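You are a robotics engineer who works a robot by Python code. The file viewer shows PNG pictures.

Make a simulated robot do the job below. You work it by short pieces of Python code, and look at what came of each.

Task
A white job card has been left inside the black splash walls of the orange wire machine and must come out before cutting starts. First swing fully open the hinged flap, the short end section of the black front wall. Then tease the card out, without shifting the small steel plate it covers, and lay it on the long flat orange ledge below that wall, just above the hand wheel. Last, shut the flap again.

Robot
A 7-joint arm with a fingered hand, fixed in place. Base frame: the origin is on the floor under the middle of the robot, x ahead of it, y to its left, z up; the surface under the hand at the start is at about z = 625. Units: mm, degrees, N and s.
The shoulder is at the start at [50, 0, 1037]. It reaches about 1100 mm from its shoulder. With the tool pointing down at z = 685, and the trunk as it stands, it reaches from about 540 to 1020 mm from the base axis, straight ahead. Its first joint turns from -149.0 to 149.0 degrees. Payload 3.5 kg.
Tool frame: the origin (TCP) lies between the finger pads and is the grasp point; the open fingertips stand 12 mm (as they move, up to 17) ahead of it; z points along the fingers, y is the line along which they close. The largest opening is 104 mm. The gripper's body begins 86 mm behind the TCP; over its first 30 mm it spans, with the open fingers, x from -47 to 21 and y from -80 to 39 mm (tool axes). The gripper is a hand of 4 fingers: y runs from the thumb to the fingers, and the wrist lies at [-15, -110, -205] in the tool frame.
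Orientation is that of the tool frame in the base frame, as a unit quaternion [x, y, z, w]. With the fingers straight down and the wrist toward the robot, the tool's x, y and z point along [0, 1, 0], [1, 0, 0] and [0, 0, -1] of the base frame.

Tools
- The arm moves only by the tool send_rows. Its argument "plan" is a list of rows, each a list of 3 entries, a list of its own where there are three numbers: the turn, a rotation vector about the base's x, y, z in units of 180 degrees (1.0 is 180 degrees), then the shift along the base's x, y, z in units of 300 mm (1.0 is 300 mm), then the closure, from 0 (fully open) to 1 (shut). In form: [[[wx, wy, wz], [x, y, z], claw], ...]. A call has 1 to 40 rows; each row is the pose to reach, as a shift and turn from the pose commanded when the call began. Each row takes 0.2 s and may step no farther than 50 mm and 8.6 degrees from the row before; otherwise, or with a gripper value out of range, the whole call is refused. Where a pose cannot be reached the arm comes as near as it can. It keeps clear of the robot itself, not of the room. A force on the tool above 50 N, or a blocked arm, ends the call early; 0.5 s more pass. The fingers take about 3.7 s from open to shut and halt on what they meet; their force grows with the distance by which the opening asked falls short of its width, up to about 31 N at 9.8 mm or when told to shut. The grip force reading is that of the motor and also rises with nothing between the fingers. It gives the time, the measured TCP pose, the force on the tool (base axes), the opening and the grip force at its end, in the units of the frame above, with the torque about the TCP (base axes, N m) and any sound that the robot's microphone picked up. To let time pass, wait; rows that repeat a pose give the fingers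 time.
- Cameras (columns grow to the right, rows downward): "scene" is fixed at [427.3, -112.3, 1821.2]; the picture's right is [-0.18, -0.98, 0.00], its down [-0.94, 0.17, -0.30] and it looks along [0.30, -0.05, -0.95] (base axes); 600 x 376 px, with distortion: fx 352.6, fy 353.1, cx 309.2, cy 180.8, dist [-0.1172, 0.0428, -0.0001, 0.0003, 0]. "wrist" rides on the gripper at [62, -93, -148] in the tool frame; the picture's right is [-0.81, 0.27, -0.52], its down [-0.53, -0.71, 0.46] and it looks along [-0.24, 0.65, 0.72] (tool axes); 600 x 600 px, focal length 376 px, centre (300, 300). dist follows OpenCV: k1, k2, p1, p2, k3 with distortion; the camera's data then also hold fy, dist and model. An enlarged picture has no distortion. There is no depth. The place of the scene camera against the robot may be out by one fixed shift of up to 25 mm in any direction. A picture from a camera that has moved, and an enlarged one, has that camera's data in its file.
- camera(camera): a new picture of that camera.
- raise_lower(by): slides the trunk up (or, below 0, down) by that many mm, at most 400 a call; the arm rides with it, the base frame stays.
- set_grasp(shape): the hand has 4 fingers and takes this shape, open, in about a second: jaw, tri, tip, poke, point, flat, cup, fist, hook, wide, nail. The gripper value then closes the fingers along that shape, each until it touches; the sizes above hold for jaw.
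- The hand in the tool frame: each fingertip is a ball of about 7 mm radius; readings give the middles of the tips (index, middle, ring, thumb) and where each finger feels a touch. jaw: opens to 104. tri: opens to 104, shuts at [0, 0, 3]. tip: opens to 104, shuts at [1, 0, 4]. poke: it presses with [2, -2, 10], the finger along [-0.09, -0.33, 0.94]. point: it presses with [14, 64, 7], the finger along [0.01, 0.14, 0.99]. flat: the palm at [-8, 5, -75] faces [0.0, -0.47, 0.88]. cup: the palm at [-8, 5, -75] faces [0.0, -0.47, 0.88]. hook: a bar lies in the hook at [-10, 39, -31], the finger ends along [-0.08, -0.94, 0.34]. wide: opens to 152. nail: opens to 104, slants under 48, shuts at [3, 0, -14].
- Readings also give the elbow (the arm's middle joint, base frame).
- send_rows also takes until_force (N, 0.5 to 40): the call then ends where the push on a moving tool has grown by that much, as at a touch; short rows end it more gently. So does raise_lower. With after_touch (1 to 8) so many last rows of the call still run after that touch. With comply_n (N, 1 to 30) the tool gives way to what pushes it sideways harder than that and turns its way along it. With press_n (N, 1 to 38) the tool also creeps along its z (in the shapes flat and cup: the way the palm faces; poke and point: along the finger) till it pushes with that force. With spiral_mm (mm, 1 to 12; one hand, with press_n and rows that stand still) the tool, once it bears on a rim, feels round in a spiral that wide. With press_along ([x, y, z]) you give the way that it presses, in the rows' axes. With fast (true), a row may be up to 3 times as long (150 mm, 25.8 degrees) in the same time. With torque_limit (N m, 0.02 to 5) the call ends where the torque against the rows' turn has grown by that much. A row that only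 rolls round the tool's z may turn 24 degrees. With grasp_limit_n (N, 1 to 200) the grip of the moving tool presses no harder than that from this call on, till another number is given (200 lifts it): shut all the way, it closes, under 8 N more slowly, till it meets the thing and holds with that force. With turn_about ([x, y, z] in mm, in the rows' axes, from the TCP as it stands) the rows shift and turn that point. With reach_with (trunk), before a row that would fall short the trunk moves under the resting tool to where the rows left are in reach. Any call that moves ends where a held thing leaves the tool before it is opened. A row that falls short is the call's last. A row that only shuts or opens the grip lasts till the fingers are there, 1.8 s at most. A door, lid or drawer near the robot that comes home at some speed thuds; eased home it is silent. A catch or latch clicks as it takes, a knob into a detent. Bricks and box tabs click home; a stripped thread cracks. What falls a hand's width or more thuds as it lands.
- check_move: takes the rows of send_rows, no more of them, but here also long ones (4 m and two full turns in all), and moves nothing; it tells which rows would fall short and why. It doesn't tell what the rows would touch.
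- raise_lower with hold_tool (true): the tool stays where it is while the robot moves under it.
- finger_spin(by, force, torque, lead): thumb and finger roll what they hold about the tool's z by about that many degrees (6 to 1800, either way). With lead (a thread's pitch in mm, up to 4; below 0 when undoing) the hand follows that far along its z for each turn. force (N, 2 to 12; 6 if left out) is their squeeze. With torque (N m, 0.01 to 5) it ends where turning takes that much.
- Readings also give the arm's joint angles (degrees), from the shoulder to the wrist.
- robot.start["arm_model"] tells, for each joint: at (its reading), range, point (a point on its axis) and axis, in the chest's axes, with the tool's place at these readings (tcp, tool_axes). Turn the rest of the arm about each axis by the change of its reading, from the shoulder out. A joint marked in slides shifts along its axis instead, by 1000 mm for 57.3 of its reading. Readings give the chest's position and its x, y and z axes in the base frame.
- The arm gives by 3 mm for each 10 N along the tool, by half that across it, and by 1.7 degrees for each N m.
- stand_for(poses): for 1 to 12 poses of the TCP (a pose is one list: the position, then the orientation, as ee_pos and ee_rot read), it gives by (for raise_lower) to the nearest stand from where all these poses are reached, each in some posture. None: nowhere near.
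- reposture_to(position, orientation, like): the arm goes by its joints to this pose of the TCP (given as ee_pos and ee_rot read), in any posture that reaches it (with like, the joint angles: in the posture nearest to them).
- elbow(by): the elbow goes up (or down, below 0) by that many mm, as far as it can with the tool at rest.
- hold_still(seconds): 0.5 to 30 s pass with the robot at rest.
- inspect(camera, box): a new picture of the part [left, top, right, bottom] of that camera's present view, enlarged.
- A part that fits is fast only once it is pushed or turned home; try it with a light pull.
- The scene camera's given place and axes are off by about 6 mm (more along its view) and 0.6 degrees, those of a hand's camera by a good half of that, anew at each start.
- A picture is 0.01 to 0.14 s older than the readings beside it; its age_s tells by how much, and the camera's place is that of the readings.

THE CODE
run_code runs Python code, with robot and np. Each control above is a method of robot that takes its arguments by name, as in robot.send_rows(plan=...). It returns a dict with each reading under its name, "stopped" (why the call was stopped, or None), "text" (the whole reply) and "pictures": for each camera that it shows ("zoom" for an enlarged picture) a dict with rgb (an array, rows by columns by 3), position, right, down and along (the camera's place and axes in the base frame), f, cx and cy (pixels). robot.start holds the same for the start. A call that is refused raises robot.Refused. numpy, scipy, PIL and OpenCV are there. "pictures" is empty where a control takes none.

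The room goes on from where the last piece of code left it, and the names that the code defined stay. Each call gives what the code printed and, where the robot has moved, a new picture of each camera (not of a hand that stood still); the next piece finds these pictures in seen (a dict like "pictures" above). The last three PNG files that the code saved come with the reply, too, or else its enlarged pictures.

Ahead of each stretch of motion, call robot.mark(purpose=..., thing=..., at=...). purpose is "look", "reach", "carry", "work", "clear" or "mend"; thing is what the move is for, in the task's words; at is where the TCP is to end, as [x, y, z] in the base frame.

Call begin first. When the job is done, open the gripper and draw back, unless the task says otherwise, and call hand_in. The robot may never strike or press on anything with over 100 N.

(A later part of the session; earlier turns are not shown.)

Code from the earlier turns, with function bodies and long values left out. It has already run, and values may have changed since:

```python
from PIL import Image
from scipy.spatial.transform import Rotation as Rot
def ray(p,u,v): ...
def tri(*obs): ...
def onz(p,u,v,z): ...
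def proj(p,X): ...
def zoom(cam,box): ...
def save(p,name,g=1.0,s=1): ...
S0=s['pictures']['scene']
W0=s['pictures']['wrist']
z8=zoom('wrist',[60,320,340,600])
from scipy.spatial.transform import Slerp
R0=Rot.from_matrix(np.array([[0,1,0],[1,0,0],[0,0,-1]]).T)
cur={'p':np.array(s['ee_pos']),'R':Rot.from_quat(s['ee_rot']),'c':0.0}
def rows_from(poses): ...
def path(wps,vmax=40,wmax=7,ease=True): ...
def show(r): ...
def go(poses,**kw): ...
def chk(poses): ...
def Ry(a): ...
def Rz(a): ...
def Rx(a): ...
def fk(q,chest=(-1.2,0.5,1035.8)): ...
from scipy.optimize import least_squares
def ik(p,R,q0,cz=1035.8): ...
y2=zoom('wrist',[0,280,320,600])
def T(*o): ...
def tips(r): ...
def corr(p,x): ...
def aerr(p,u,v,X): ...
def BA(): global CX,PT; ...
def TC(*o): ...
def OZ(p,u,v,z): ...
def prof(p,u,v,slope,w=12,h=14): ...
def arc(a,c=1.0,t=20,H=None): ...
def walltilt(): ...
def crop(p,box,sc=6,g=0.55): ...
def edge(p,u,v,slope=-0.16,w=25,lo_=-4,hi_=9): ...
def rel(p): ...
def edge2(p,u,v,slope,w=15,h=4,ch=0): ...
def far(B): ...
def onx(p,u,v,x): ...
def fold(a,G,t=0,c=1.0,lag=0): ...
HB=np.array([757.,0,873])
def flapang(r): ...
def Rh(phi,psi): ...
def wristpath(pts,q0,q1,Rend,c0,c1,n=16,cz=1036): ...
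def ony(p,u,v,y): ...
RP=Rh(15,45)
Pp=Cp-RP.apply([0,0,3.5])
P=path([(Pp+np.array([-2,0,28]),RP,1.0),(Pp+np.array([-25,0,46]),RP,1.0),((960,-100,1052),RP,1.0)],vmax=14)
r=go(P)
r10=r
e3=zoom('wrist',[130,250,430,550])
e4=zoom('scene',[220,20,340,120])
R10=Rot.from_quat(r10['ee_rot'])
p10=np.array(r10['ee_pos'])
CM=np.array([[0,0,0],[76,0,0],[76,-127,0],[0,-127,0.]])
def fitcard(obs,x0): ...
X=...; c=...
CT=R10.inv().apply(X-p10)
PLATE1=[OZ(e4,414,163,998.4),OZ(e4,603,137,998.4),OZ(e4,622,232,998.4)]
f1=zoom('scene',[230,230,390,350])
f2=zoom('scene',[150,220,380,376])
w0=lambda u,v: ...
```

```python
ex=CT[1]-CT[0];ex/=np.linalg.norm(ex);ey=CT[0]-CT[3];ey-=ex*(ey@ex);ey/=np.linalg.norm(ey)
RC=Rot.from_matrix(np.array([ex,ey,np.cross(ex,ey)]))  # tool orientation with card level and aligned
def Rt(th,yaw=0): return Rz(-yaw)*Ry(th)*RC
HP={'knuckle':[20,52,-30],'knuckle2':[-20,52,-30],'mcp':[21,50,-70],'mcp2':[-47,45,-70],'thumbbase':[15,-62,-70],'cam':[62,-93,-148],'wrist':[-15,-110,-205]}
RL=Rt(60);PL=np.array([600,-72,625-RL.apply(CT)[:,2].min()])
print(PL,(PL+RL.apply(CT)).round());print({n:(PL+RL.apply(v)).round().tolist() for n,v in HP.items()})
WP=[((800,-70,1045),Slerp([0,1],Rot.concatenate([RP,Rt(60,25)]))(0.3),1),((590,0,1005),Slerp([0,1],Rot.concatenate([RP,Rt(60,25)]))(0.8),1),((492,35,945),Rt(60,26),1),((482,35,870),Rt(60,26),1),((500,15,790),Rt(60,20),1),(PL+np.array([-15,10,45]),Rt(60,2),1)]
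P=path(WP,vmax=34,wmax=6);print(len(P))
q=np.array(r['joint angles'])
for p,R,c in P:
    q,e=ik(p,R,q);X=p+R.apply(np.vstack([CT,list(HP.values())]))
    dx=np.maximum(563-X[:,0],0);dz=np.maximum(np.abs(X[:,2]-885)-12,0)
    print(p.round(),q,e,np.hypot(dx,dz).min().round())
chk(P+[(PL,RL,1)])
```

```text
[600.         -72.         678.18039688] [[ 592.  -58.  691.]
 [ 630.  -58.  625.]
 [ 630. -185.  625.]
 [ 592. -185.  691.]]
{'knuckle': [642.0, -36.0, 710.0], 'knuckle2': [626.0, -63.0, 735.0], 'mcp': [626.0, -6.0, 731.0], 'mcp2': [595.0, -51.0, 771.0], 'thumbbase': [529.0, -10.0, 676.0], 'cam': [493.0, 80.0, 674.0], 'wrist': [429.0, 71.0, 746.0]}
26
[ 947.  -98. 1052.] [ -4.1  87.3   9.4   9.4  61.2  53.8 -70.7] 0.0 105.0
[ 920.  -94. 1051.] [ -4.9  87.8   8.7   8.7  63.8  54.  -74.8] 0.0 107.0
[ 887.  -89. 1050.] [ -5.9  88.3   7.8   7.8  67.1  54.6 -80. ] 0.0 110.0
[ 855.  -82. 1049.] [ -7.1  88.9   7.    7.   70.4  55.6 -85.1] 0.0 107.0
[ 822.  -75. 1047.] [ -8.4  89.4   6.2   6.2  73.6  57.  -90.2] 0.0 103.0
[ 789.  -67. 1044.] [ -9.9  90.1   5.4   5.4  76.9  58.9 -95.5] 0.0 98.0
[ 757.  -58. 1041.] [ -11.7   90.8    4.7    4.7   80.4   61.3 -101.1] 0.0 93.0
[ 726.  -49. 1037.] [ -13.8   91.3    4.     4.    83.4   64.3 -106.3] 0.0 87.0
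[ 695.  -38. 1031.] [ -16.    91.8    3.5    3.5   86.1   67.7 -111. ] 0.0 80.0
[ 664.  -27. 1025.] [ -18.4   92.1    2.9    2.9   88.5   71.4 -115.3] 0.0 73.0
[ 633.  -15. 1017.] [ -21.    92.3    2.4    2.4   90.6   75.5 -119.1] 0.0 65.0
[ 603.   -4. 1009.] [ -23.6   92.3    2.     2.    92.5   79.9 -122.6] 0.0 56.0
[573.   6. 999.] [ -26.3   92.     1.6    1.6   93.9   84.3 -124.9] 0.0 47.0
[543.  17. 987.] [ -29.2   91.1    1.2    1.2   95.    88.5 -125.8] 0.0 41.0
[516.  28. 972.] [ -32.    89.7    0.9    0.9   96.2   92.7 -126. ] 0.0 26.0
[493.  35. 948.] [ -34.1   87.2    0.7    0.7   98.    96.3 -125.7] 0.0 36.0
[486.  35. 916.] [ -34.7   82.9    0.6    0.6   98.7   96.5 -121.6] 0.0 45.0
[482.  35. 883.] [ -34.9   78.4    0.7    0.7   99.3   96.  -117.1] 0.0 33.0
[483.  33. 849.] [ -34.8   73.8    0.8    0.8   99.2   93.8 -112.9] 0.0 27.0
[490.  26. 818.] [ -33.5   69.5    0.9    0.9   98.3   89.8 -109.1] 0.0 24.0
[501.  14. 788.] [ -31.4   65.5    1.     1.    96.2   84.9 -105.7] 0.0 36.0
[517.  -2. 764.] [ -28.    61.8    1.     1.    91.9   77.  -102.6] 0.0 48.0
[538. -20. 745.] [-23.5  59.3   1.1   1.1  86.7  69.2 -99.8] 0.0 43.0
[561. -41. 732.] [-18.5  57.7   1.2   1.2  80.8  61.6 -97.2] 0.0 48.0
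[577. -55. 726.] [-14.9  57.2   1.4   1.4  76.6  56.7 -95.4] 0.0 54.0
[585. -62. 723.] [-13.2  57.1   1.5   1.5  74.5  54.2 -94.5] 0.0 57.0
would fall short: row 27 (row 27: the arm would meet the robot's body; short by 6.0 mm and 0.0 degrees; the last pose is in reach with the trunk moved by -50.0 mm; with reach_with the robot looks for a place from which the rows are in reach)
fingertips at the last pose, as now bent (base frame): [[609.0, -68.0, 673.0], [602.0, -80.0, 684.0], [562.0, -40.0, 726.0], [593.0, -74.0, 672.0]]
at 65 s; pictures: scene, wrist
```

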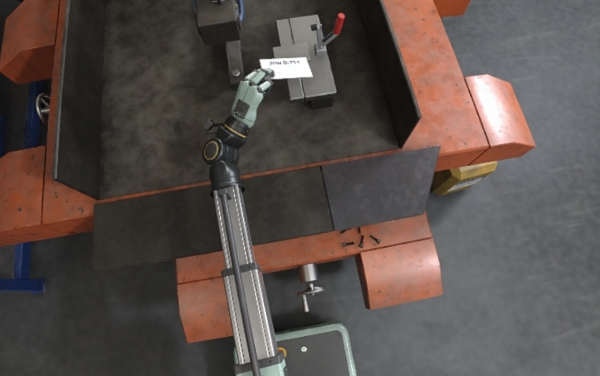

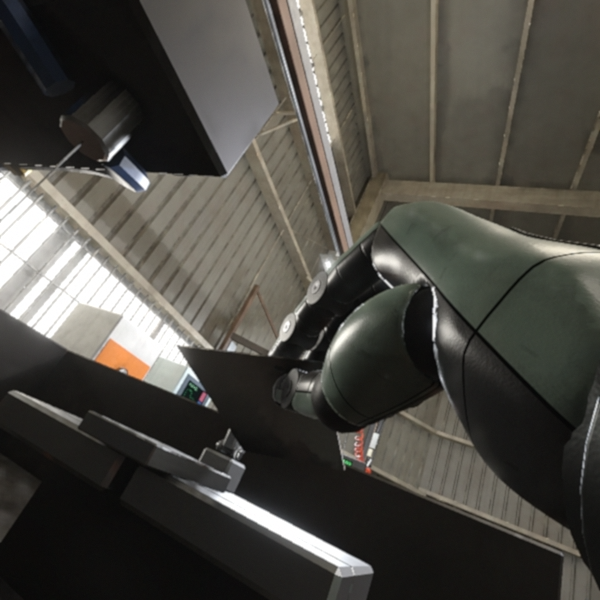

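```python
robot.mark(purpose='carry',thing='job card',at=list(PL))
P=path(WP[:2]+[((505,30,975),Rt(60,25),1),((486,37,935),Rt(60,26),1)],vmax=34,wmax=6)
r=go(P)
if not r['stopped']:
    a=np.array(r['ee_pos']);r=robot.raise_lower(by=-70);show(r)
    cur['p']=cur['p']+np.array([0,0,-70.])
    P=path([((503,17,795),Rt(60,21),1),(PL+np.array([-22,14,52]),Rt(60,3),1),(PL+np.array([0,0,22]),RL,1)],vmax=28,wmax=6)
    c=chk(P+[(PL,RL,1),(PL+np.array([-30,0,0]),RL,1)])
    if 'every row' in c['text'] and not r['stopped']:
        r=go(P);r11=r
        g1=zoom('wrist',[100,250,450,600]);save(g1,'a.png',0.6,1.5)
        g2=zoom('scene',[230,200,390,320]);save(g2,'b.png',0.7,1.5)
```

```text
t: 69.0
ee_pos: [485.2, 36.9, 934.4]
ee_rot: [0.804, 0.368, -0.203, 0.421]
wrist_force: [0.4, 0.3, -0.2]
moment: [-0.01, -0.02, 0.0]
grip_width: 0.7
finger_force: 4.9
shape: tri
fingertips: [[9.0, 6.6, 4.3], [-8.8, 6.2, 3.4], [-25.3, -5.1, -63.1], [-0.4, -8.5, 3.0]]
touch: [[9.4, 1.5, 4.6], [-9.0, 1.1, 2.7], -, [-0.9, -1.7, 3.4]]
joint angles: [-35.1, 85.2, 0.7, 0.6, 98.3, 97.5, -124.0]
elbow: [310.7, 185.2, 1006.5]
joints allow a turn about the tool's z of: [30.0, -10.0]
trunk travel left (down, up): [-522.0, 188.0]
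chest position: [0.1, 0.4, 1036.8]
chest axes: [[1.0, 0.0, 0.0006], [0.0, 1.0, -0.0007], [-0.0006, 0.0007, 1.0]]
t: 70.5
ee_pos: [484.1, 38.1, 865.2]
ee_rot: [0.804, 0.368, -0.203, 0.421]
wrist_force: [-0.2, 0.4, -0.2]
moment: [0.0, 0.02, -0.02]
grip_width: 0.7
finger_force: 5.4
shape: tri
fingertips: [[9.0, 6.6, 4.3], [-8.8, 6.2, 3.4], [-25.3, -5.1, -63.1], [-0.4, -8.5, 3.0]]
touch: [[9.4, 0.8, 4.1], [-8.9, 0.9, 3.3], -, [-1.5, -1.7, 3.1]]
joint angles: [-35.1, 85.1, 0.7, 0.6, 98.4, 97.5, -123.9]
elbow: [310.9, 184.9, 941.6]
trunk travel left (down, up): [-452.0, 258.0]
chest position: [-0.8, 1.5, 967.4]
chest axes: [[1.0, 0.0, 0.0006], [0.0, 1.0, -0.0007], [-0.0006, 0.0007, 1.0]]
every row is in reach
fingertips at the last pose, as now bent (base frame): [[579.0, -68.0, 673.0], [572.0, -80.0, 684.0], [533.0, -40.0, 727.0], [563.0, -73.0, 672.0]]
t: 73.4
ee_pos: [598.9, -72.2, 698.9]
ee_rot: [0.699, 0.54, -0.102, 0.457]
wrist_force: [0.7, 0.3, -0.9]
moment: [-0.01, 0.0, -0.02]
grip_width: 1.4
finger_force: 4.8
shape: tri
fingertips: [[7.4, 5.8, 3.8], [-9.1, 5.5, 2.7], [-25.3, -5.1, -63.1], [-1.1, -7.5, 2.0]]
touch: [[9.4, 0.0, 4.5], [-8.6, 0.0, 3.9], -, [-0.6, -1.9, 3.1]]
joint angles: [-10.8, 62.3, 1.0, 0.9, 75.5, 49.4, -99.8]
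elbow: [341.9, 55.1, 813.5]
joints allow a turn about the tool's z of: [240.0, -30.0]
trunk travel left (down, up): [-452.0, 258.0]
chest position: [-0.7, 1.3, 967.5]
chest axes: [[1.0, 0.0, 0.0005], [0.0, 1.0, -0.0005], [-0.0005, 0.0005, 1.0]]
at 73 s; pictures: scene, wrist, a.png, b.png
```

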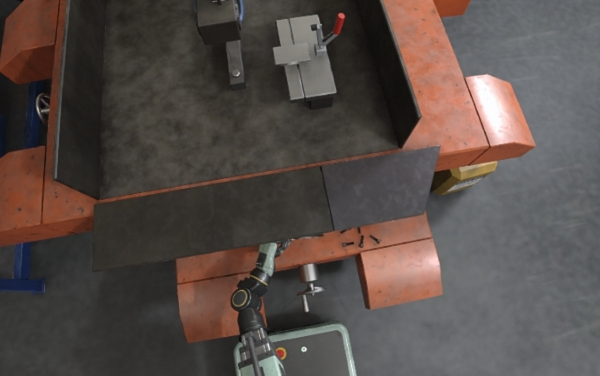

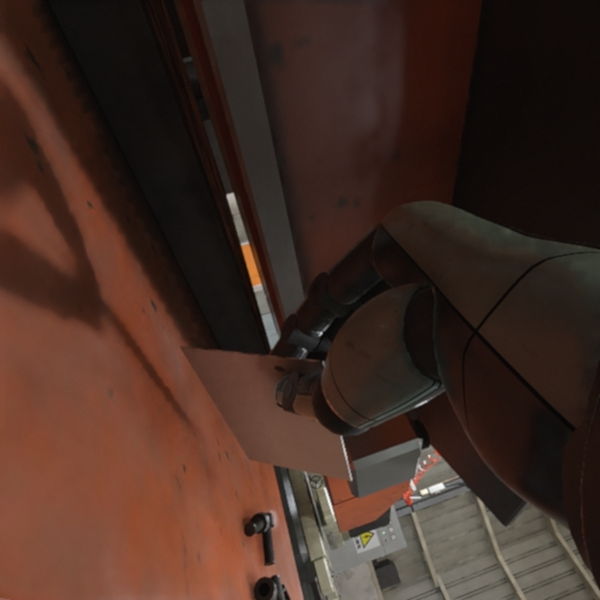

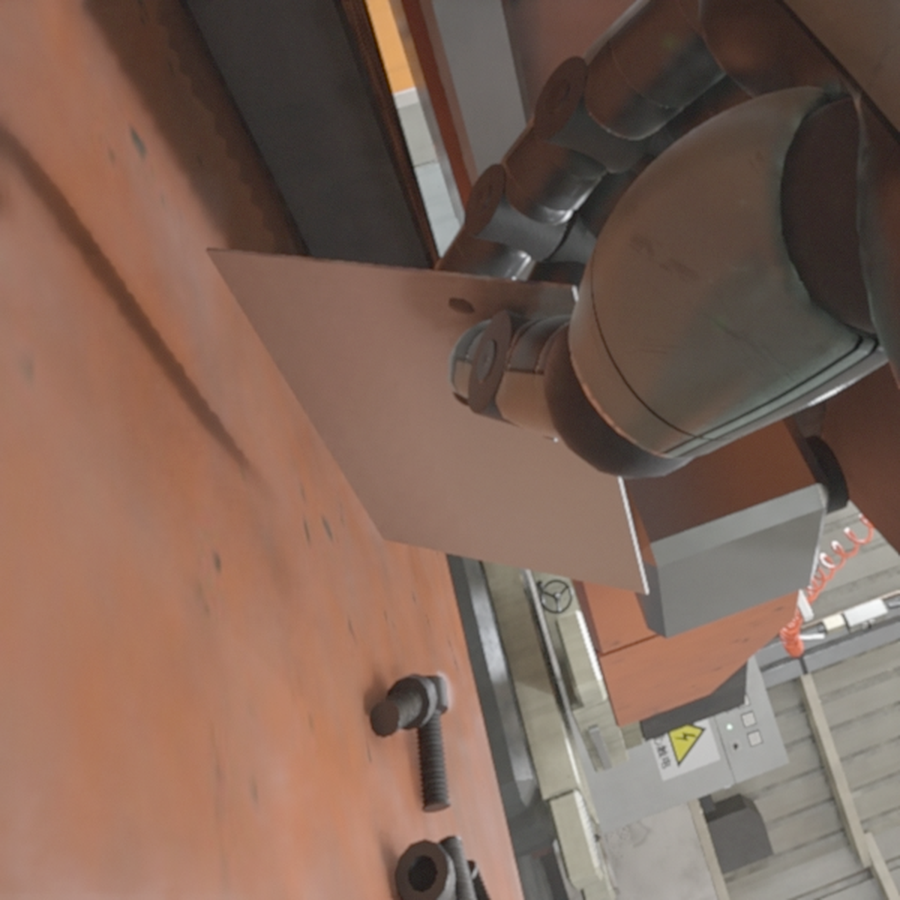

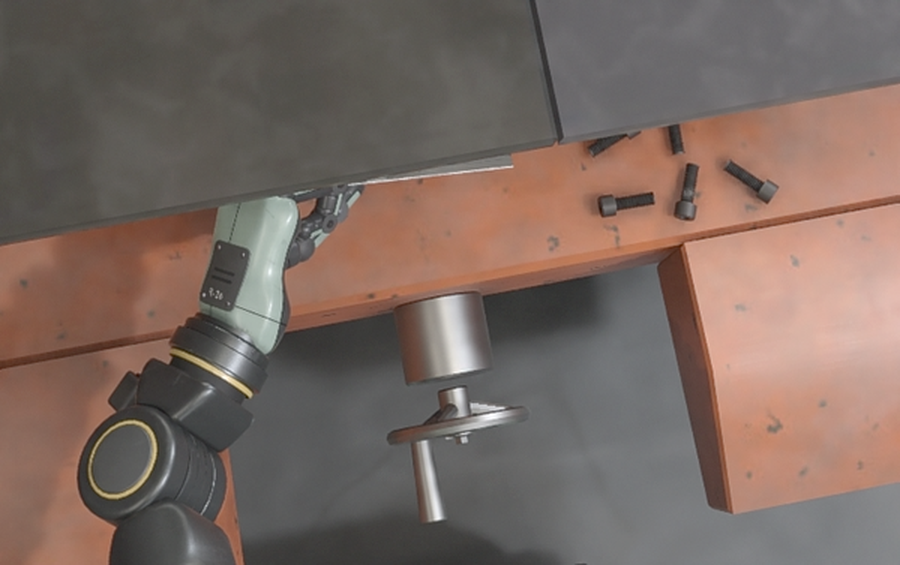

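```python
R11=Rot.from_quat(r11['ee_rot']);p11=np.array(r11['ee_pos'])
X,c=fitcard([(0,g1,576,287),(1,g1,206,250),(2,g1,385,539),(3,g1,647,592),(3,g2,513,167)],[592,-58,712,0,1.05,0]);print(X.round(1),c)
zt=p11[2]-(X[:,2].min()-625);print(zt)
robot.mark(purpose='carry',thing='job card',at=[603,-72,669])
P=path([((612,-72,zt+2),RL,1),((609,-72,zt-5),RL,1),((603,-72,669),RL,1)],vmax=6)
r=go(P+[(np.array([603,-72,669.]),RL,0.72)]);print(tips(r).round(1))
g3=zoom('wrist',[100,250,450,600]);save(g3,'a.png',0.6,1.5)
```

```text
[[ 592.1  -56.3  711.5]
 [ 631.6  -60.5  646.7]
 [ 622.3 -187.2  649.3]
 [ 582.8 -182.9  714.1]] 2.6528869815674234
677.2058266957624
t: 76.8
ee_pos: [601.4, -71.6, 668.6]
ee_rot: [0.7, 0.54, -0.102, 0.456]
wrist_force: [0.1, 0.9, 0.1]
moment: [0.02, 0.0, 0.02]
grip_width: 29.0
finger_force: 0.0
shape: tri
fingertips: [[9.5, 21.1, 4.2], [-8.7, 21.7, 4.1], [-25.0, -6.6, -56.1], [0.1, -22.8, 3.1]]
joint angles: [-10.7, 59.0, 1.6, 1.4, 72.7, 50.3, -95.5]
elbow: [346.2, 55.8, 787.8]
joints allow a turn about the tool's z of: [300.0, -30.0]
trunk travel left (down, up): [-452.0, 258.0]
chest position: [-0.7, 1.3, 967.5]
chest axes: [[1.0, 0.0, 0.0005], [0.0, 1.0, -0.0005], [-0.0005, 0.0005, 1.0]]
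[[624.5 -68.5 671.3]
 [617.8 -80.5 683.3]
 [566.3 -46.2 712.6]
 [583.2 -73.8 654.7]]
at 77 s; pictures: scene, wrist, a.png
```

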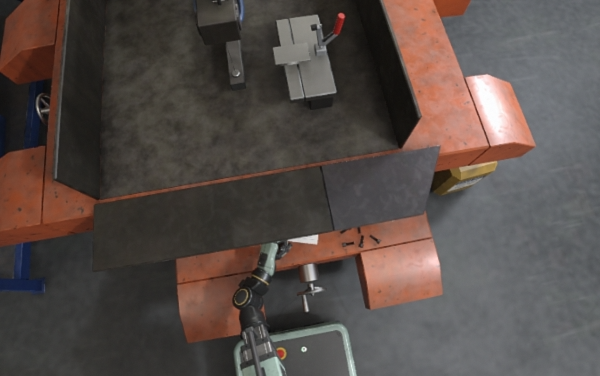

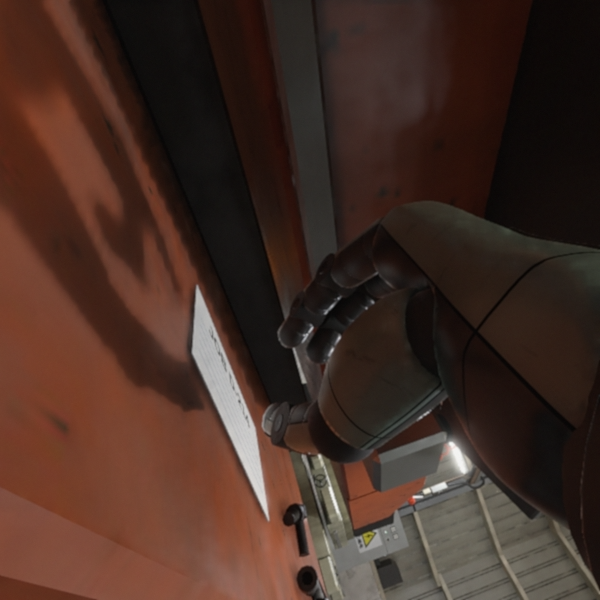

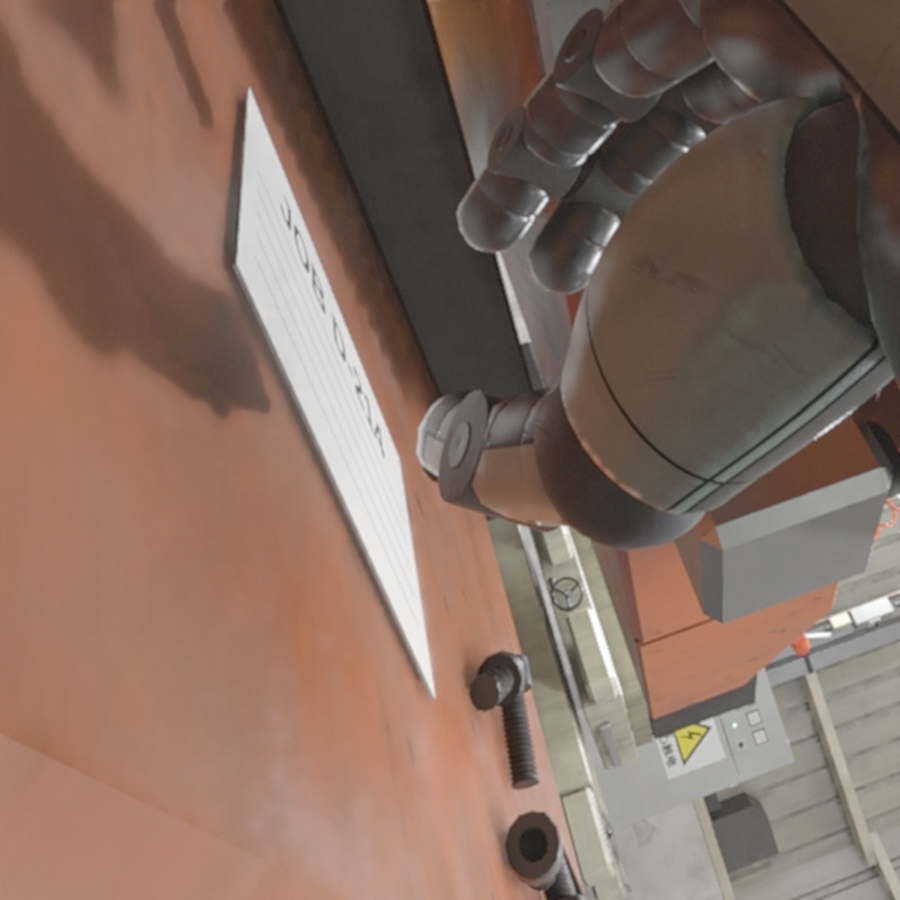

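```python
print([OZ(g3,u,v,626) for u,v in [(235,264),(249,88),(401,460),(435,697)]])
TL=10
G4=np.array([760.,-340,1041])
def shut(a,lead=0,c=1.0): 
    Q=Ry(-a);return (HB+Q.apply(G4-HB),Ry(-(a+lead))*Rx(TL)*R0,c)
pg,Rg,_=shut(86.4);print(pg)
Ppg=pg+np.array([-50,-3,3])
sl=Slerp([0,1],Rot.concatenate([RL,Rg]))
WP=[((603,-95,715),sl(0.05),0.6),((600,-200,775),sl(0.5),0.4),((555,-310,810),sl(0.8),0.3),((538,-340,850),sl(0.95),0.3),(Ppg,Rg,0.3)]
P=path(WP,vmax=34,wmax=6.5);print(len(P))
q=np.array(r['joint angles'])
HP2=np.array(list(HP.values())+[[15,55,11],[-18,55,11],[0,-55,10],[20,70,-20],[-20,70,-20]])
for p,R,c in P:
    q,e=ik(p,R,q,967);X=p+R.apply(HP2)
    dx=np.maximum(563-X[:,0],0);dz=np.maximum(np.abs(X[:,2]-885)-12,0)
    print(p.round(),q,e,np.hypot(dx,dz).min().round(),X[5].round(),X[6].round())
A=[shut(a) for a in (86.4,75,60,45,30,15,0,-3)]
for p,R,c in A:
    q,e=ik(p,R,q,967);print(p.round(),q,e)
chk(P+A)
```

```text
[array([615.5, -48.8, 626. ]), array([691., -71., 626.]), array([ 655.3, -203.6,  626. ]), array([ 578.8, -180.5,  626. ])]
[ 589.51988118 -340.          886.54288747]
16
[603. -77. 681.] [ -9.5  60.3   1.2   1.2  72.1  48.2 -95.7] 0.0 99.0 [495.  74. 677.] [430.  64. 748.]
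[603. -88. 705.] [ -7.2  62.5   0.8   0.8  70.7  44.8 -95.3] 0.0 75.0 [492.  60. 700.] [425.  48. 770.]
[ 603. -105.  725.] [ -2.7  63.3   0.2   0.2  62.6  38.6 -87.2] 0.0 55.0 [483.  36. 719.] [414.  18. 784.]
[ 603. -122.  738.] [  2.3  63.    0.    0.   48.7  34.  -72.4] 4.2 42.0 [474.  11. 729.] [402. -15. 789.]
[ 602. -139.  748.] [  7.9  62.1   0.    0.   29.8  32.  -52.5] 10.5 33.0 [465. -16. 736.] [391. -50. 789.]
[ 602. -158.  757.] [ 14.4  61.5   0.    0.    7.6  32.4 -29.3] 10.7 27.0 [457. -44. 740.] [382. -86. 786.]
[ 601. -178.  766.] [ 20.9  61.6   0.    0.  -11.7  35.1  -8.7] 5.0 21.0 [449. -74. 743.] [ 375. -123.  782.]
[ 600. -201.  775.] [ 26.9  62.1   0.2   0.2 -25.6  40.    7. ] 0.0 18.0 [ 443. -106.  746.] [ 370. -162.  778.]
[ 593. -229.  784.] [ 33.6  62.4   0.7   0.7 -36.2  47.6  19.8] 0.0 14.0 [ 432. -144.  747.] [ 361. -207.  772.]
[ 581. -258.  791.] [ 40.   62.6   1.2   1.2 -43.3  55.6  29.2] 0.0 7.0 [ 417. -183.  748.] [ 349. -251.  765.]
[ 567. -287.  799.] [ 45.6  63.    1.8   1.8 -47.9  63.3  36.9] 0.0 0.0 [ 401. -221.  748.] [ 338. -293.  759.]
[ 554. -312.  811.] [ 50.   63.8   2.4   2.4 -50.2  70.7  43.8] 0.0 10.0 [ 388. -255.  751.] [ 329. -332.  754.]
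[ 543. -331.  830.] [ 53.1  65.2   3.    3.  -51.   76.8  50.1] 0.0 0.0 [ 377. -284.  761.] [ 324. -365.  757.]
[ 538. -341.  857.] [ 54.3  67.2   3.3   3.3 -50.1  80.6  55.6] 0.0 15.0 [ 375. -301.  779.] [ 327. -386.  768.]
[ 539. -343.  879.] [ 54.3  69.2   3.3   3.3 -49.6  80.9  58.2] 0.0 36.0 [ 376. -306.  797.] [ 331. -391.  784.]
[ 540. -343.  890.] [ 54.2  70.1   3.3   3.3 -49.3  80.8  59.5] 0.0 43.0 [ 377. -308.  807.] [ 334. -393.  792.]
[ 590. -340.  887.] [ 49.5  70.9   4.1   4.1 -47.2  77.   57. ] 0.0
[ 596. -340.  919.] [ 50.3  78.5   3.4   3.4 -59.6  66.8  68.7] 0.0
[ 613. -340.  960.] [ 49.3  89.6   3.3   3.3 -81.   57.8  89.8] 0.0
[ 640. -340.  994.] [  46.4   99.4    4.2    4.2 -105.4   56.8  113.6] 0.0
[ 676. -340. 1020.] [  42.2  106.3    5.9    5.9 -126.4   63.   132.7] 0.0
[ 716. -340. 1036.] [  37.5  110.     8.1    8.1 -141.9   72.5  145.5] 0.0
[ 760. -340. 1041.] [  33.1  110.9   10.5   10.5 -153.4   83.1  153.7] 0.0
[ 769. -340. 1041.] [  32.3  110.8   11.    11.  -155.3   85.2  154.9] 0.0
would fall short: row 4, 5, 6, 7, 8, 9, 10, 11, 12, 13, 14, 15, 16, 17, 18, 19, 20, 21, 22, 23, 24 (row 4: joint 3, 4 at its end (1 is at the shoulder); short by 21.0 mm and 6.0 degrees; another posture of the arm reaches the last pose; with reach_with the robot looks for a place from which the rows are in reach)
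fingertips at the last pose, as now bent (base frame): [[789.0, -330.0, 1036.0], [790.0, -347.0, 1033.0], [763.0, -373.0, 1091.0], [745.0, -339.0, 1038.0]]
at 77 s; pictures: scene, wrist
```

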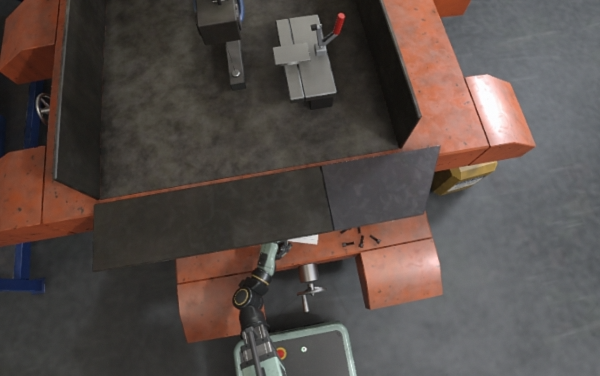

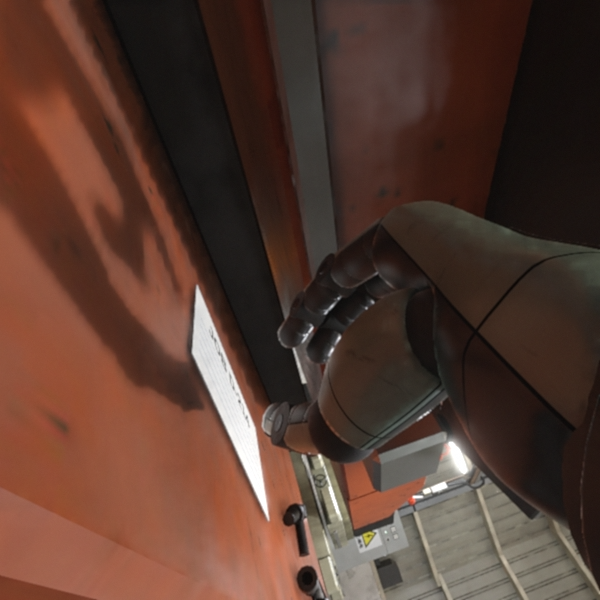

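```python
HP2=np.array(list(HP.values())+[[15,32,11],[-18,32,11],[0,-32,10],[20,58,-25],[-20,58,-25]])
def ev(P,verbose=True):
    q=np.array(r['joint angles'])
    for p,R,c in P:
        q,e=ik(p,R,q,967);X=p+R.apply(HP2)
        dx=np.maximum(563-X[:,0],0);dz=np.maximum(np.abs(X[:,2]-885)-10,0)
        print(p.round(),q,e,np.hypot(dx,dz).min().round(),X[:,0].max().round(),X[6].round())
Ppg=pg+np.array([-58,-3,3])
WP=[((612,-95,710),sl(0.05),0.7),((628,-190,748),sl(0.45),0.7),((585,-290,775),sl(0.65),0.7),((532,-338,815),sl(0.85),0.7),(Ppg,Rg,0.6)]
P=path(WP,vmax=34,wmax=6.5);print(len(P));ev(P)
c=chk(P+A)
```

```text
17
[605. -77. 681.] [ -9.4  60.4   1.3   1.3  72.1  48.1 -95.7] 0.0 101.0 653.0 [432.  63. 747.]
[610. -89. 703.] [ -6.9  62.6   1.    1.   70.5  44.4 -95.2] 0.0 79.0 656.0 [432.  47. 768.]
[ 615. -107.  718.] [ -2.2  63.1   0.6   0.6  61.4  38.2 -86. ] 0.0 63.0 657.0 [425.  15. 777.]
[ 620. -124.  727.] [  2.9  62.7   0.4   0.4  46.8  33.1 -70.5] 0.0 55.0 656.0 [418. -18. 777.]
[ 623. -142.  734.] [  8.3  62.1   0.4   0.4  28.1  30.6 -50.9] 0.0 50.0 658.0 [412. -53. 774.]
[ 626. -161.  739.] [ 14.   61.5   0.5   0.5   8.1  31.2 -29.7] 0.0 47.0 659.0 [407. -89. 768.]
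[ 628. -182.  745.] [ 19.8  61.2   0.8   0.8  -9.6  34.7 -10.7] 0.0 44.0 659.0 [ 402. -127.  762.]
[ 625. -210.  753.] [ 26.2  61.4   1.1   1.1 -23.8  39.9   4.8] 0.0 39.0 654.0 [ 395. -169.  757.]
[ 614. -239.  760.] [ 32.4  61.5   1.4   1.4 -33.7  45.6  15.8] 0.0 35.0 641.0 [ 383. -210.  754.]
[ 599. -267.  767.] [ 38.1  61.8   1.7   1.7 -40.9  51.7  24.4] 0.0 34.0 625.0 [ 368. -249.  751.]
[ 583. -293.  776.] [ 43.6  62.3   2.    2.  -46.3  58.4  31.9] 0.0 33.0 607.0 [ 351. -287.  749.]
[ 561. -314.  788.] [ 48.7  62.6   2.3   2.3 -50.   65.8  38.7] 0.0 24.0 582.0 [ 332. -321.  746.]
[ 539. -332.  802.] [ 53.1  63.3   2.6   2.6 -52.2  72.8  44.9] 0.0 36.0 557.0 [ 313. -351.  747.]
[ 532. -340.  825.] [ 54.8  64.8   3.    3.  -52.   77.7  50.4] 0.0 24.0 549.0 [ 312. -372.  753.]
[ 532. -342.  857.] [ 55.   67.3   3.1   3.1 -50.9  80.2  55.5] 0.0 15.0 548.0 [ 319. -385.  771.]
[ 532. -343.  879.] [ 55.   69.1   3.2   3.2 -50.   81.1  58.4] 0.0 21.0 548.0 [ 323. -391.  785.]
[ 532. -343.  890.] [ 55.   70.    3.2   3.2 -49.6  81.5  59.8] 0.0 30.0 547.0 [ 326. -393.  792.]
every row is in reach
fingertips at the last pose, as now bent (base frame): [[789.0, -330.0, 1036.0], [790.0, -347.0, 1033.0], [763.0, -373.0, 1091.0], [745.0, -339.0, 1038.0]]
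at 77 s; pictures: scene, wrist
```

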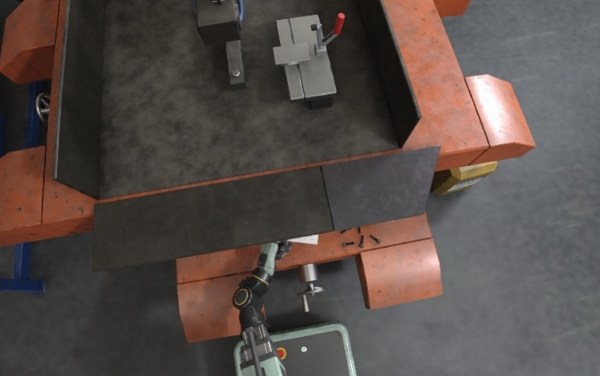

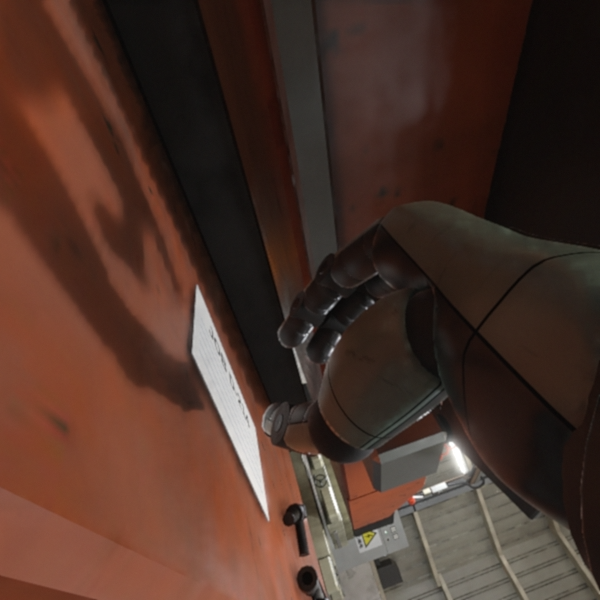

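```python
robot.mark(purpose='reach',thing='hinged flap',at=list(pg))
r=go(P)
if not r['stopped']:
    r=robot.set_grasp(shape='jaw');show(r);cur['c']=0.0
    print(tips(r).round(1))
    h1=zoom('scene',[270,170,450,310]);save(h1,'a.png',0.7,1.5)
```

```text
t: 81.5
ee_pos: [531.3, -341.8, 889.4]
ee_rot: [0.474, 0.555, 0.525, 0.437]
wrist_force: [0.8, 0.1, 0.2]
moment: [-0.01, 0.02, -0.03]
grip_width: 40.0
finger_force: 0.0
shape: tri
fingertips: [[9.8, 27.7, 4.1], [-8.7, 28.0, 4.2], [-25.4, -7.4, -54.7], [0.0, -28.9, 3.2]]
joint angles: [54.9, 69.8, 3.2, 3.1, -49.7, 81.2, 59.6]
elbow: [271.3, -313.0, 829.9]
joints allow a turn about the tool's z of: [60.0, -210.0]
trunk travel left (down, up): [-452.0, 258.0]
chest position: [-0.5, 0.6, 968.6]
chest axes: [[1.0, 0.0, 0.0007], [0.0, 1.0, 0.0002], [-0.0007, -0.0002, 1.0]]
t: 82.4
ee_pos: [531.4, -341.7, 889.3]
ee_rot: [0.474, 0.555, 0.525, 0.437]
wrist_force: [-0.4, 0.3, 0.1]
moment: [0.02, 0.03, 0.0]
grip_width: 95.3
finger_force: 0.0
shape: jaw
fingertips: [[7.0, 57.9, 2.8], [-10.7, 58.2, 4.4], [-27.2, 52.1, 1.5], [-0.1, -59.1, 2.1]]
joint angles: [54.9, 69.8, 3.2, 3.1, -49.7, 81.2, 59.6]
elbow: [271.3, -313.0, 829.9]
trunk travel left (down, up): [-452.0, 258.0]
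chest position: [-0.6, 0.6, 968.6]
chest axes: [[1.0, 0.0, 0.0007], [0.0, 1.0, 0.0002], [-0.0007, -0.0002, 1.0]]
[[ 536.9 -334.4  947. ]
 [ 541.4 -351.6  946.9]
 [ 541.  -368.3  940.8]
 [ 529.5 -341.4  830.2]]
at 82 s; pictures: scene, wrist, a.png
```

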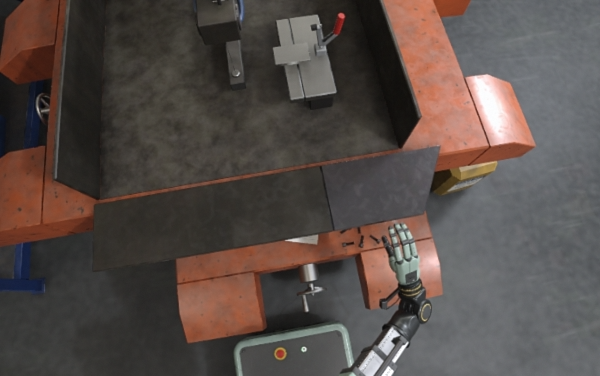

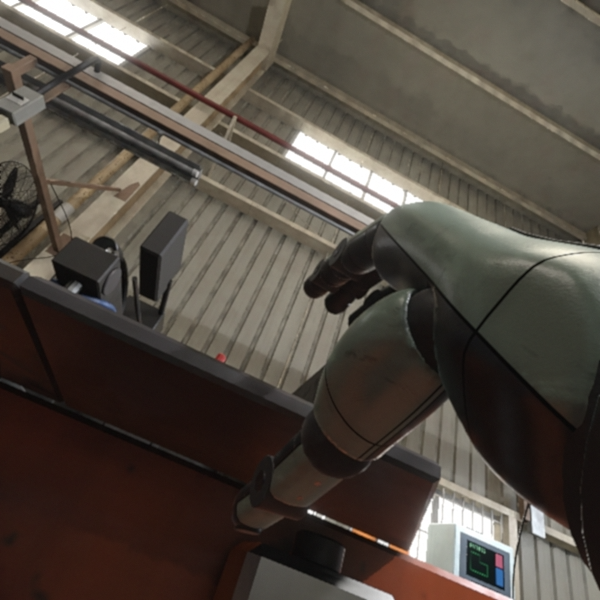

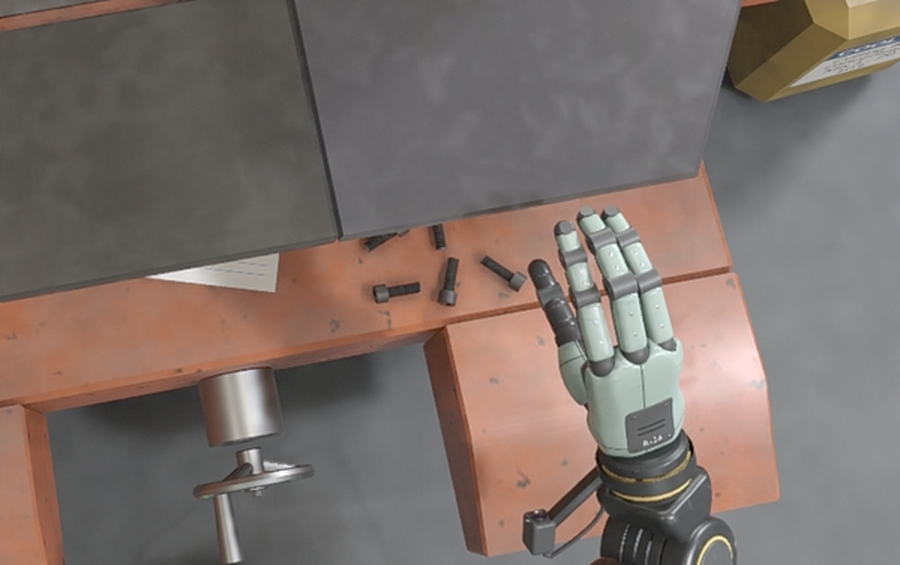

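```python
P=path([(pg,Rg,0.6)],vmax=9)
r=go(P+[(pg,Rg,1.0)],grasp_limit_n=28)
if 4<r['grip_width']<18 and not r['stopped']:
    robot.mark(purpose='work',thing='hinged flap',at=list(G4))
    an=[85.5,84,82]+list(np.linspace(79.3,11.5,24))+[9.3,8]
    r=go([shut(a,lead=min(2,(86.4-a)*0.3)) for a in an]);print(flapang(r))
```

```text
t: 89.8
ee_pos: [588.3, -339.1, 884.8]
ee_rot: [0.472, 0.555, 0.526, 0.439]
wrist_force: [3.4, 0.0, -0.6]
moment: [-0.14, -0.03, 0.03]
grip_width: 8.7
finger_force: 27.7
shape: jaw
fingertips: [[6.3, 12.5, 3.0], [-12.6, 13.2, 4.3], [-26.9, 13.1, -0.2], [-0.6, -9.0, 2.2]]
touch: [[6.6, 8.2, 4.8], [-12.0, 7.6, 3.8], [-26.1, 8.2, -0.4], [0.9, -5.1, 1.9]]
joint angles: [49.4, 70.6, 4.2, 4.0, -47.1, 77.1, 56.7]
elbow: [322.7, -316.3, 822.1]
joints allow a turn about the tool's z of: [80.0, -250.0]
trunk travel left (down, up): [-452.0, 258.0]
chest position: [-0.2, 0.7, 968.6]
chest axes: [[1.0, 0.0, 0.0003], [0.0, 1.0, 0.0001], [-0.0003, -0.0001, 1.0]]
t: 96.3
ee_pos: [731.0, -339.8, 1041.0]
ee_rot: [0.697, 0.706, 0.122, -0.004]
wrist_force: [-9.9, 1.4, -8.2]
moment: [0.0, 0.06, 0.06]
grip_width: 6.3
finger_force: 27.9
shape: jaw
fingertips: [[2.4, 6.8, 2.4], [-10.9, 8.0, 2.0], [-26.7, 7.7, -1.6], [0.6, -14.5, 4.0]]
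touch: [[2.8, 1.8, 2.7], [-10.9, 3.2, 2.2], [-26.7, 2.4, -1.1], [0.5, -11.1, 3.7]]
joint angles: [35.9, 110.7, 9.0, 8.9, -146.4, 76.3, 149.1]
elbow: [516.4, -336.4, 1185.1]
joints allow a turn about the tool's z of: [20.0, -40.0]
trunk travel left (down, up): [-452.0, 258.0]
chest position: [-0.5, 0.6, 968.6]
chest axes: [[1.0, 0.0, 0.0006], [0.0, 1.0, 0.0003], [-0.0006, -0.0003, 1.0]]
(array([ 728.1, -344.8, 1037. ]), np.float64(11.188636050237195))
at 96 s; pictures: scene, wrist
```

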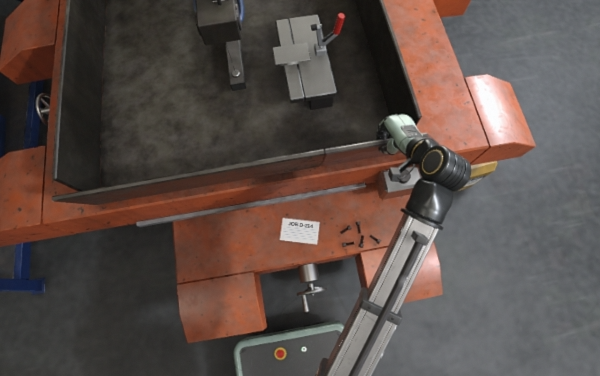

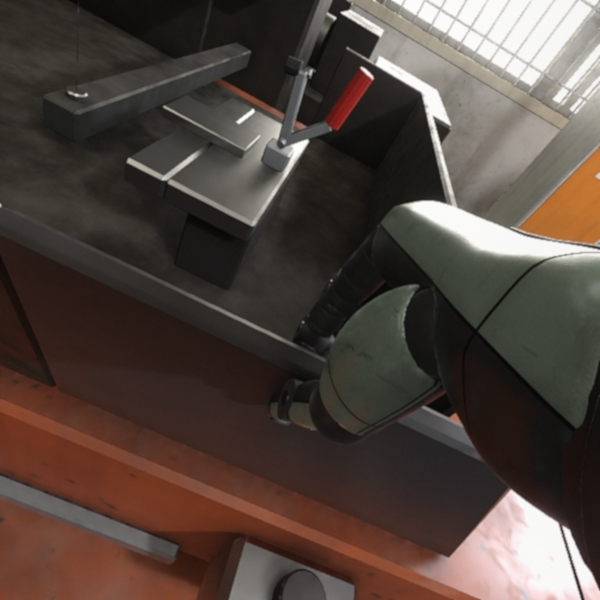

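```python
p_,R_,_=shut(8,2);cur.update(p=p_,R=R_)
robot.mark(purpose='work',thing='hinged flap',at=[765,-340,1040])
P=[]
for a in np.linspace(7,-6,14):
    p_,R_,c_=shut(a,lead=max(2,-a));P.append((p_-np.array([0,0,1.5]),R_,c_))
r=go(P,until_force=12);print(flapang(r))
u7=zoom('scene',[295,120,355,180]);rel(u7)
```

```text
t: 98.8
ee_pos: [760.7, -341.0, 1043.2]
ee_rot: [0.701, 0.707, 0.077, -0.049]
wrist_force: [5.1, 0.8, -12.0]
moment: [0.0, 0.0, 0.11]
grip_width: 7.5
finger_force: 27.8
shape: jaw
fingertips: [[3.2, 10.2, 3.6], [-10.9, 11.1, 2.7], [-27.2, 10.4, -0.1], [-0.4, -12.0, 3.3]]
touch: [[3.1, 5.4, 3.2], [-9.7, 6.0, 3.1], [-27.3, 6.2, -0.4], [0.2, -7.4, 4.0]]
joint angles: [33.5, 111.0, 10.3, 10.2, -151.7, 81.7, 152.7]
elbow: [562.7, -344.9, 1203.2]
joints allow a turn about the tool's z of: [10.0, -30.0]
trunk travel left (down, up): [-454.0, 256.0]
chest position: [1.6, -0.9, 967.8]
chest axes: [[1.0, 0.0002, -0.0012], [-0.0002, 1.0, 0.0005], [0.0012, -0.0005, 1.0]]
heard: click
stopped in row 10: the force on the tool changed by as much as was asked; the commanded pose now lies on the row's line, as far along as the tool got
(array([ 760.2, -346.4, 1039.5]), np.float64(0.11255684397512455))
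wall [3.86, 3.84, 3.86] flap [3.88, 3.84, 3.84]
at 99 s; pictures: scene, wrist, 150_zoom.png
```

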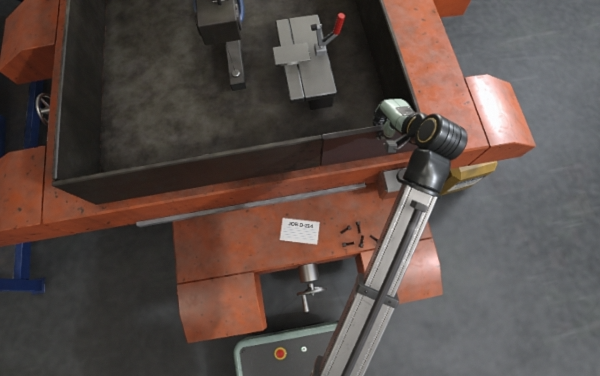

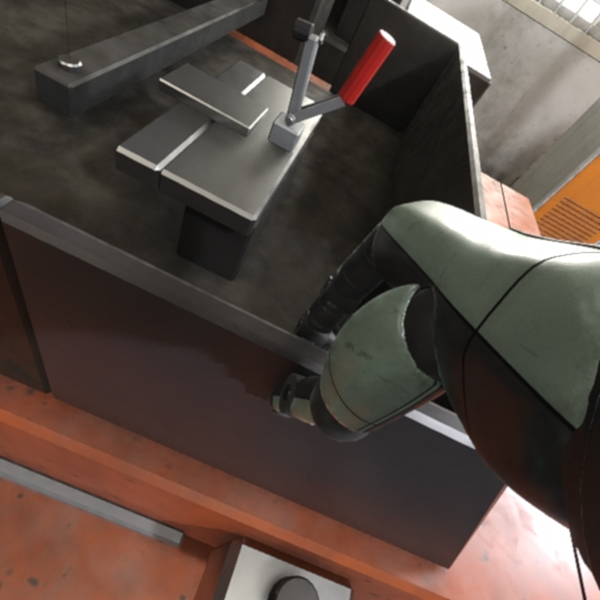

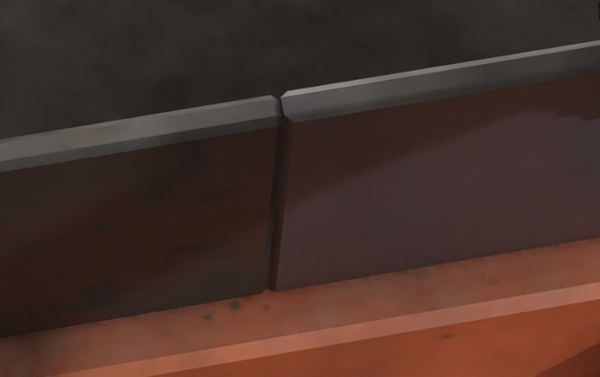

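```python
robot.mark(purpose='work',thing='hinged flap',at=[765,-341,1041])
r=robot.send_rows(plan=[[[0,0,0],[d/300,0,-0.5*d/300],1.0] for d in (2,4,6,8)]);show(r)
u7=zoom('scene',[295,120,355,180]);rel(u7)
robot.mark(purpose='clear',thing='hinged flap',at=[680,-345,1150])
r=robot.send_rows(plan=[[[0,0,0],[0,0,0],0.5]]);show(r)
cur.update(p=np.array(r['ee_pos']),R=Rot.from_quat(r['ee_rot']),c=0.5)
u7=zoom('scene',[295,120,355,180]);rel(u7)
```

```text
t: 99.8
ee_pos: [761.8, -339.4, 1043.4]
ee_rot: [0.702, 0.707, 0.075, -0.05]
wrist_force: [-7.2, 2.8, -7.6]
moment: [0.0, 0.0, 0.09]
grip_width: 7.6
finger_force: 27.8
shape: jaw
fingertips: [[3.0, 8.9, 2.5], [-9.7, 10.3, 3.1], [-26.9, 10.0, -1.4], [-0.4, -12.0, 3.3]]
touch: [[3.1, 5.8, 1.9], [-10.1, 5.6, 2.0], [-27.2, 5.2, -0.7], [0.1, -7.7, 3.5]]
joint angles: [33.3, 110.8, 10.4, 10.3, -151.8, 81.6, 152.8]
elbow: [565.6, -341.1, 1203.7]
joints allow a turn about the tool's z of: [10.0, -40.0]
trunk travel left (down, up): [-454.0, 256.0]
chest position: [-1.9, 0.3, 968.3]
chest axes: [[1.0, -0.0002, 0.0003], [0.0002, 1.0, 0.0002], [-0.0003, -0.0002, 1.0]]
wall [1.12, 1.14, 1.12] flap [1.12, 1.12, 1.1]
t: 102.9
ee_pos: [760.4, -339.7, 1045.3]
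ee_rot: [0.7, 0.708, 0.074, -0.052]
wrist_force: [-0.3, 0.7, -0.3]
mean force: [0.52, 0.21, -3.0]
moment: [0.03, 0.0, 0.04]
grip_width: 51.9
finger_force: 0.0
shape: jaw
fingertips: [[5.7, 33.4, 3.8], [-10.6, 33.5, 4.0], [-27.3, 33.8, 0.3], [-0.1, -34.1, 2.5]]
joint angles: [33.4, 111.0, 10.4, 10.3, -151.8, 82.0, 152.8]
elbow: [564.5, -339.0, 1207.6]
joints allow a turn about the tool's z of: [10.0, -30.0]
trunk travel left (down, up): [-453.0, 257.0]
chest position: [-1.6, 0.3, 968.3]
chest axes: [[1.0, 0.0, 0.0002], [0.0, 1.0, 0.0002], [-0.0002, -0.0002, 1.0]]
wall [0.7, 0.74, 0.74] flap [0.72, 0.74, 0.72]
at 103 s; pictures: scene, wrist, 153_zoom.png, 155_zoom.png
```

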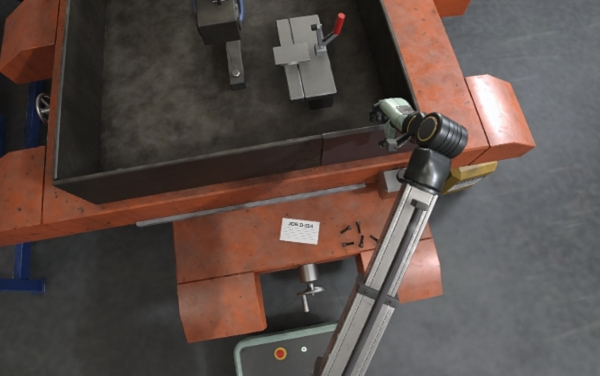

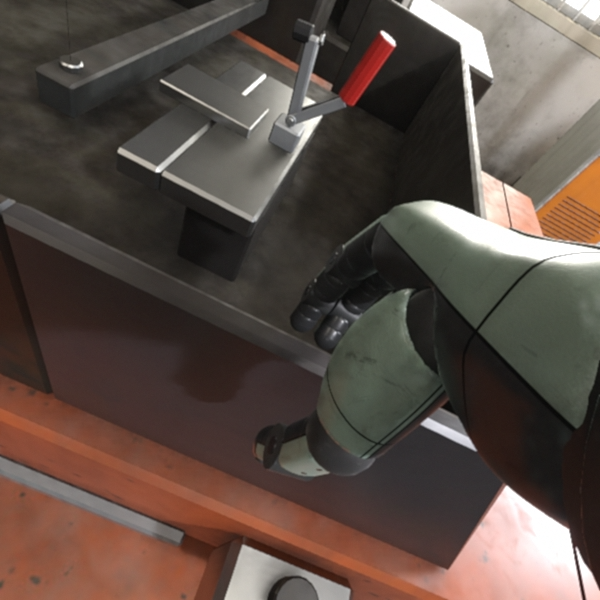

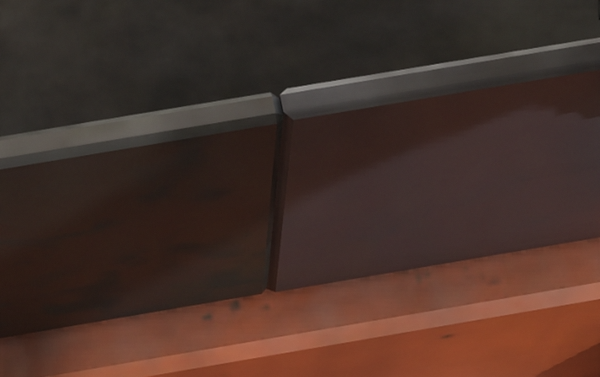

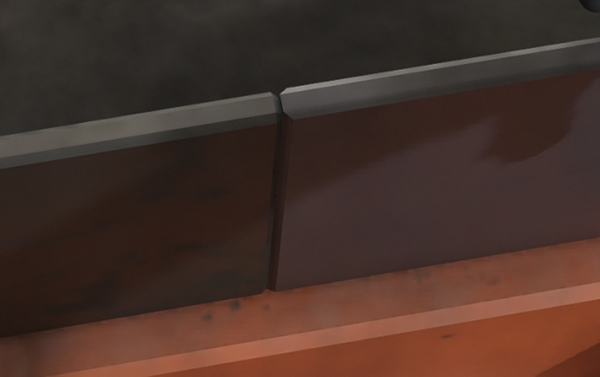

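```python
Re=Ry(-10)*Rx(10)*R0
P=path([((758,-346,1098),cur['R'],0.35),((670,-350,1160),Re,0.0)],vmax=26)
c=chk(P)
if 'every row' in c['text']: r=go(P)
u7=zoom('scene',[295,120,355,180]);rel(u7)
j1=zoom('scene',[220,20,340,120]);save(j1,'a.png',0.6,1.5)
j2=zoom('scene',[230,200,390,320]);save(j2,'b.png',0.7,1.5)
print('plate now',[proj(corr(j1,CX),X)*1.5 for X in PLATE1])
```

```text
every row is in reach
fingertips at the last pose, as now bent (base frame): [[709.0, -344.0, 1158.0], [709.0, -360.0, 1155.0], [709.0, -377.0, 1156.0], [643.0, -349.0, 1145.0]]
t: 105.7
ee_pos: [675.4, -349.9, 1154.6]
ee_rot: [0.699, 0.704, 0.126, 0.005]
wrist_force: [0.7, -0.3, 0.3]
moment: [-0.01, 0.02, 0.01]
grip_width: 98.9
finger_force: 0.2
shape: jaw
fingertips: [[6.2, 57.6, 3.1], [-11.5, 58.6, 3.8], [-28.6, 59.4, -0.2], [0.0, -60.3, 1.8]]
joint angles: [39.6, 120.1, 9.2, 9.1, -145.0, 85.0, 151.6]
elbow: [462.4, -341.0, 1277.9]
joints allow a turn about the tool's z of: [20.0, -30.0]
trunk travel left (down, up): [-453.0, 257.0]
chest position: [-1.8, 0.3, 968.3]
chest axes: [[1.0, 0.0, 0.0004], [0.0, 1.0, 0.0002], [-0.0004, -0.0002, 1.0]]
wall [0.72, 0.74, 0.74] flap [0.72, 0.74, 0.7]
plate now [array([414. , 162.9]), array([603.  , 136.95]), array([622.05, 232.05])]
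at 106 s; pictures: scene, wrist, a.png, b.png
```

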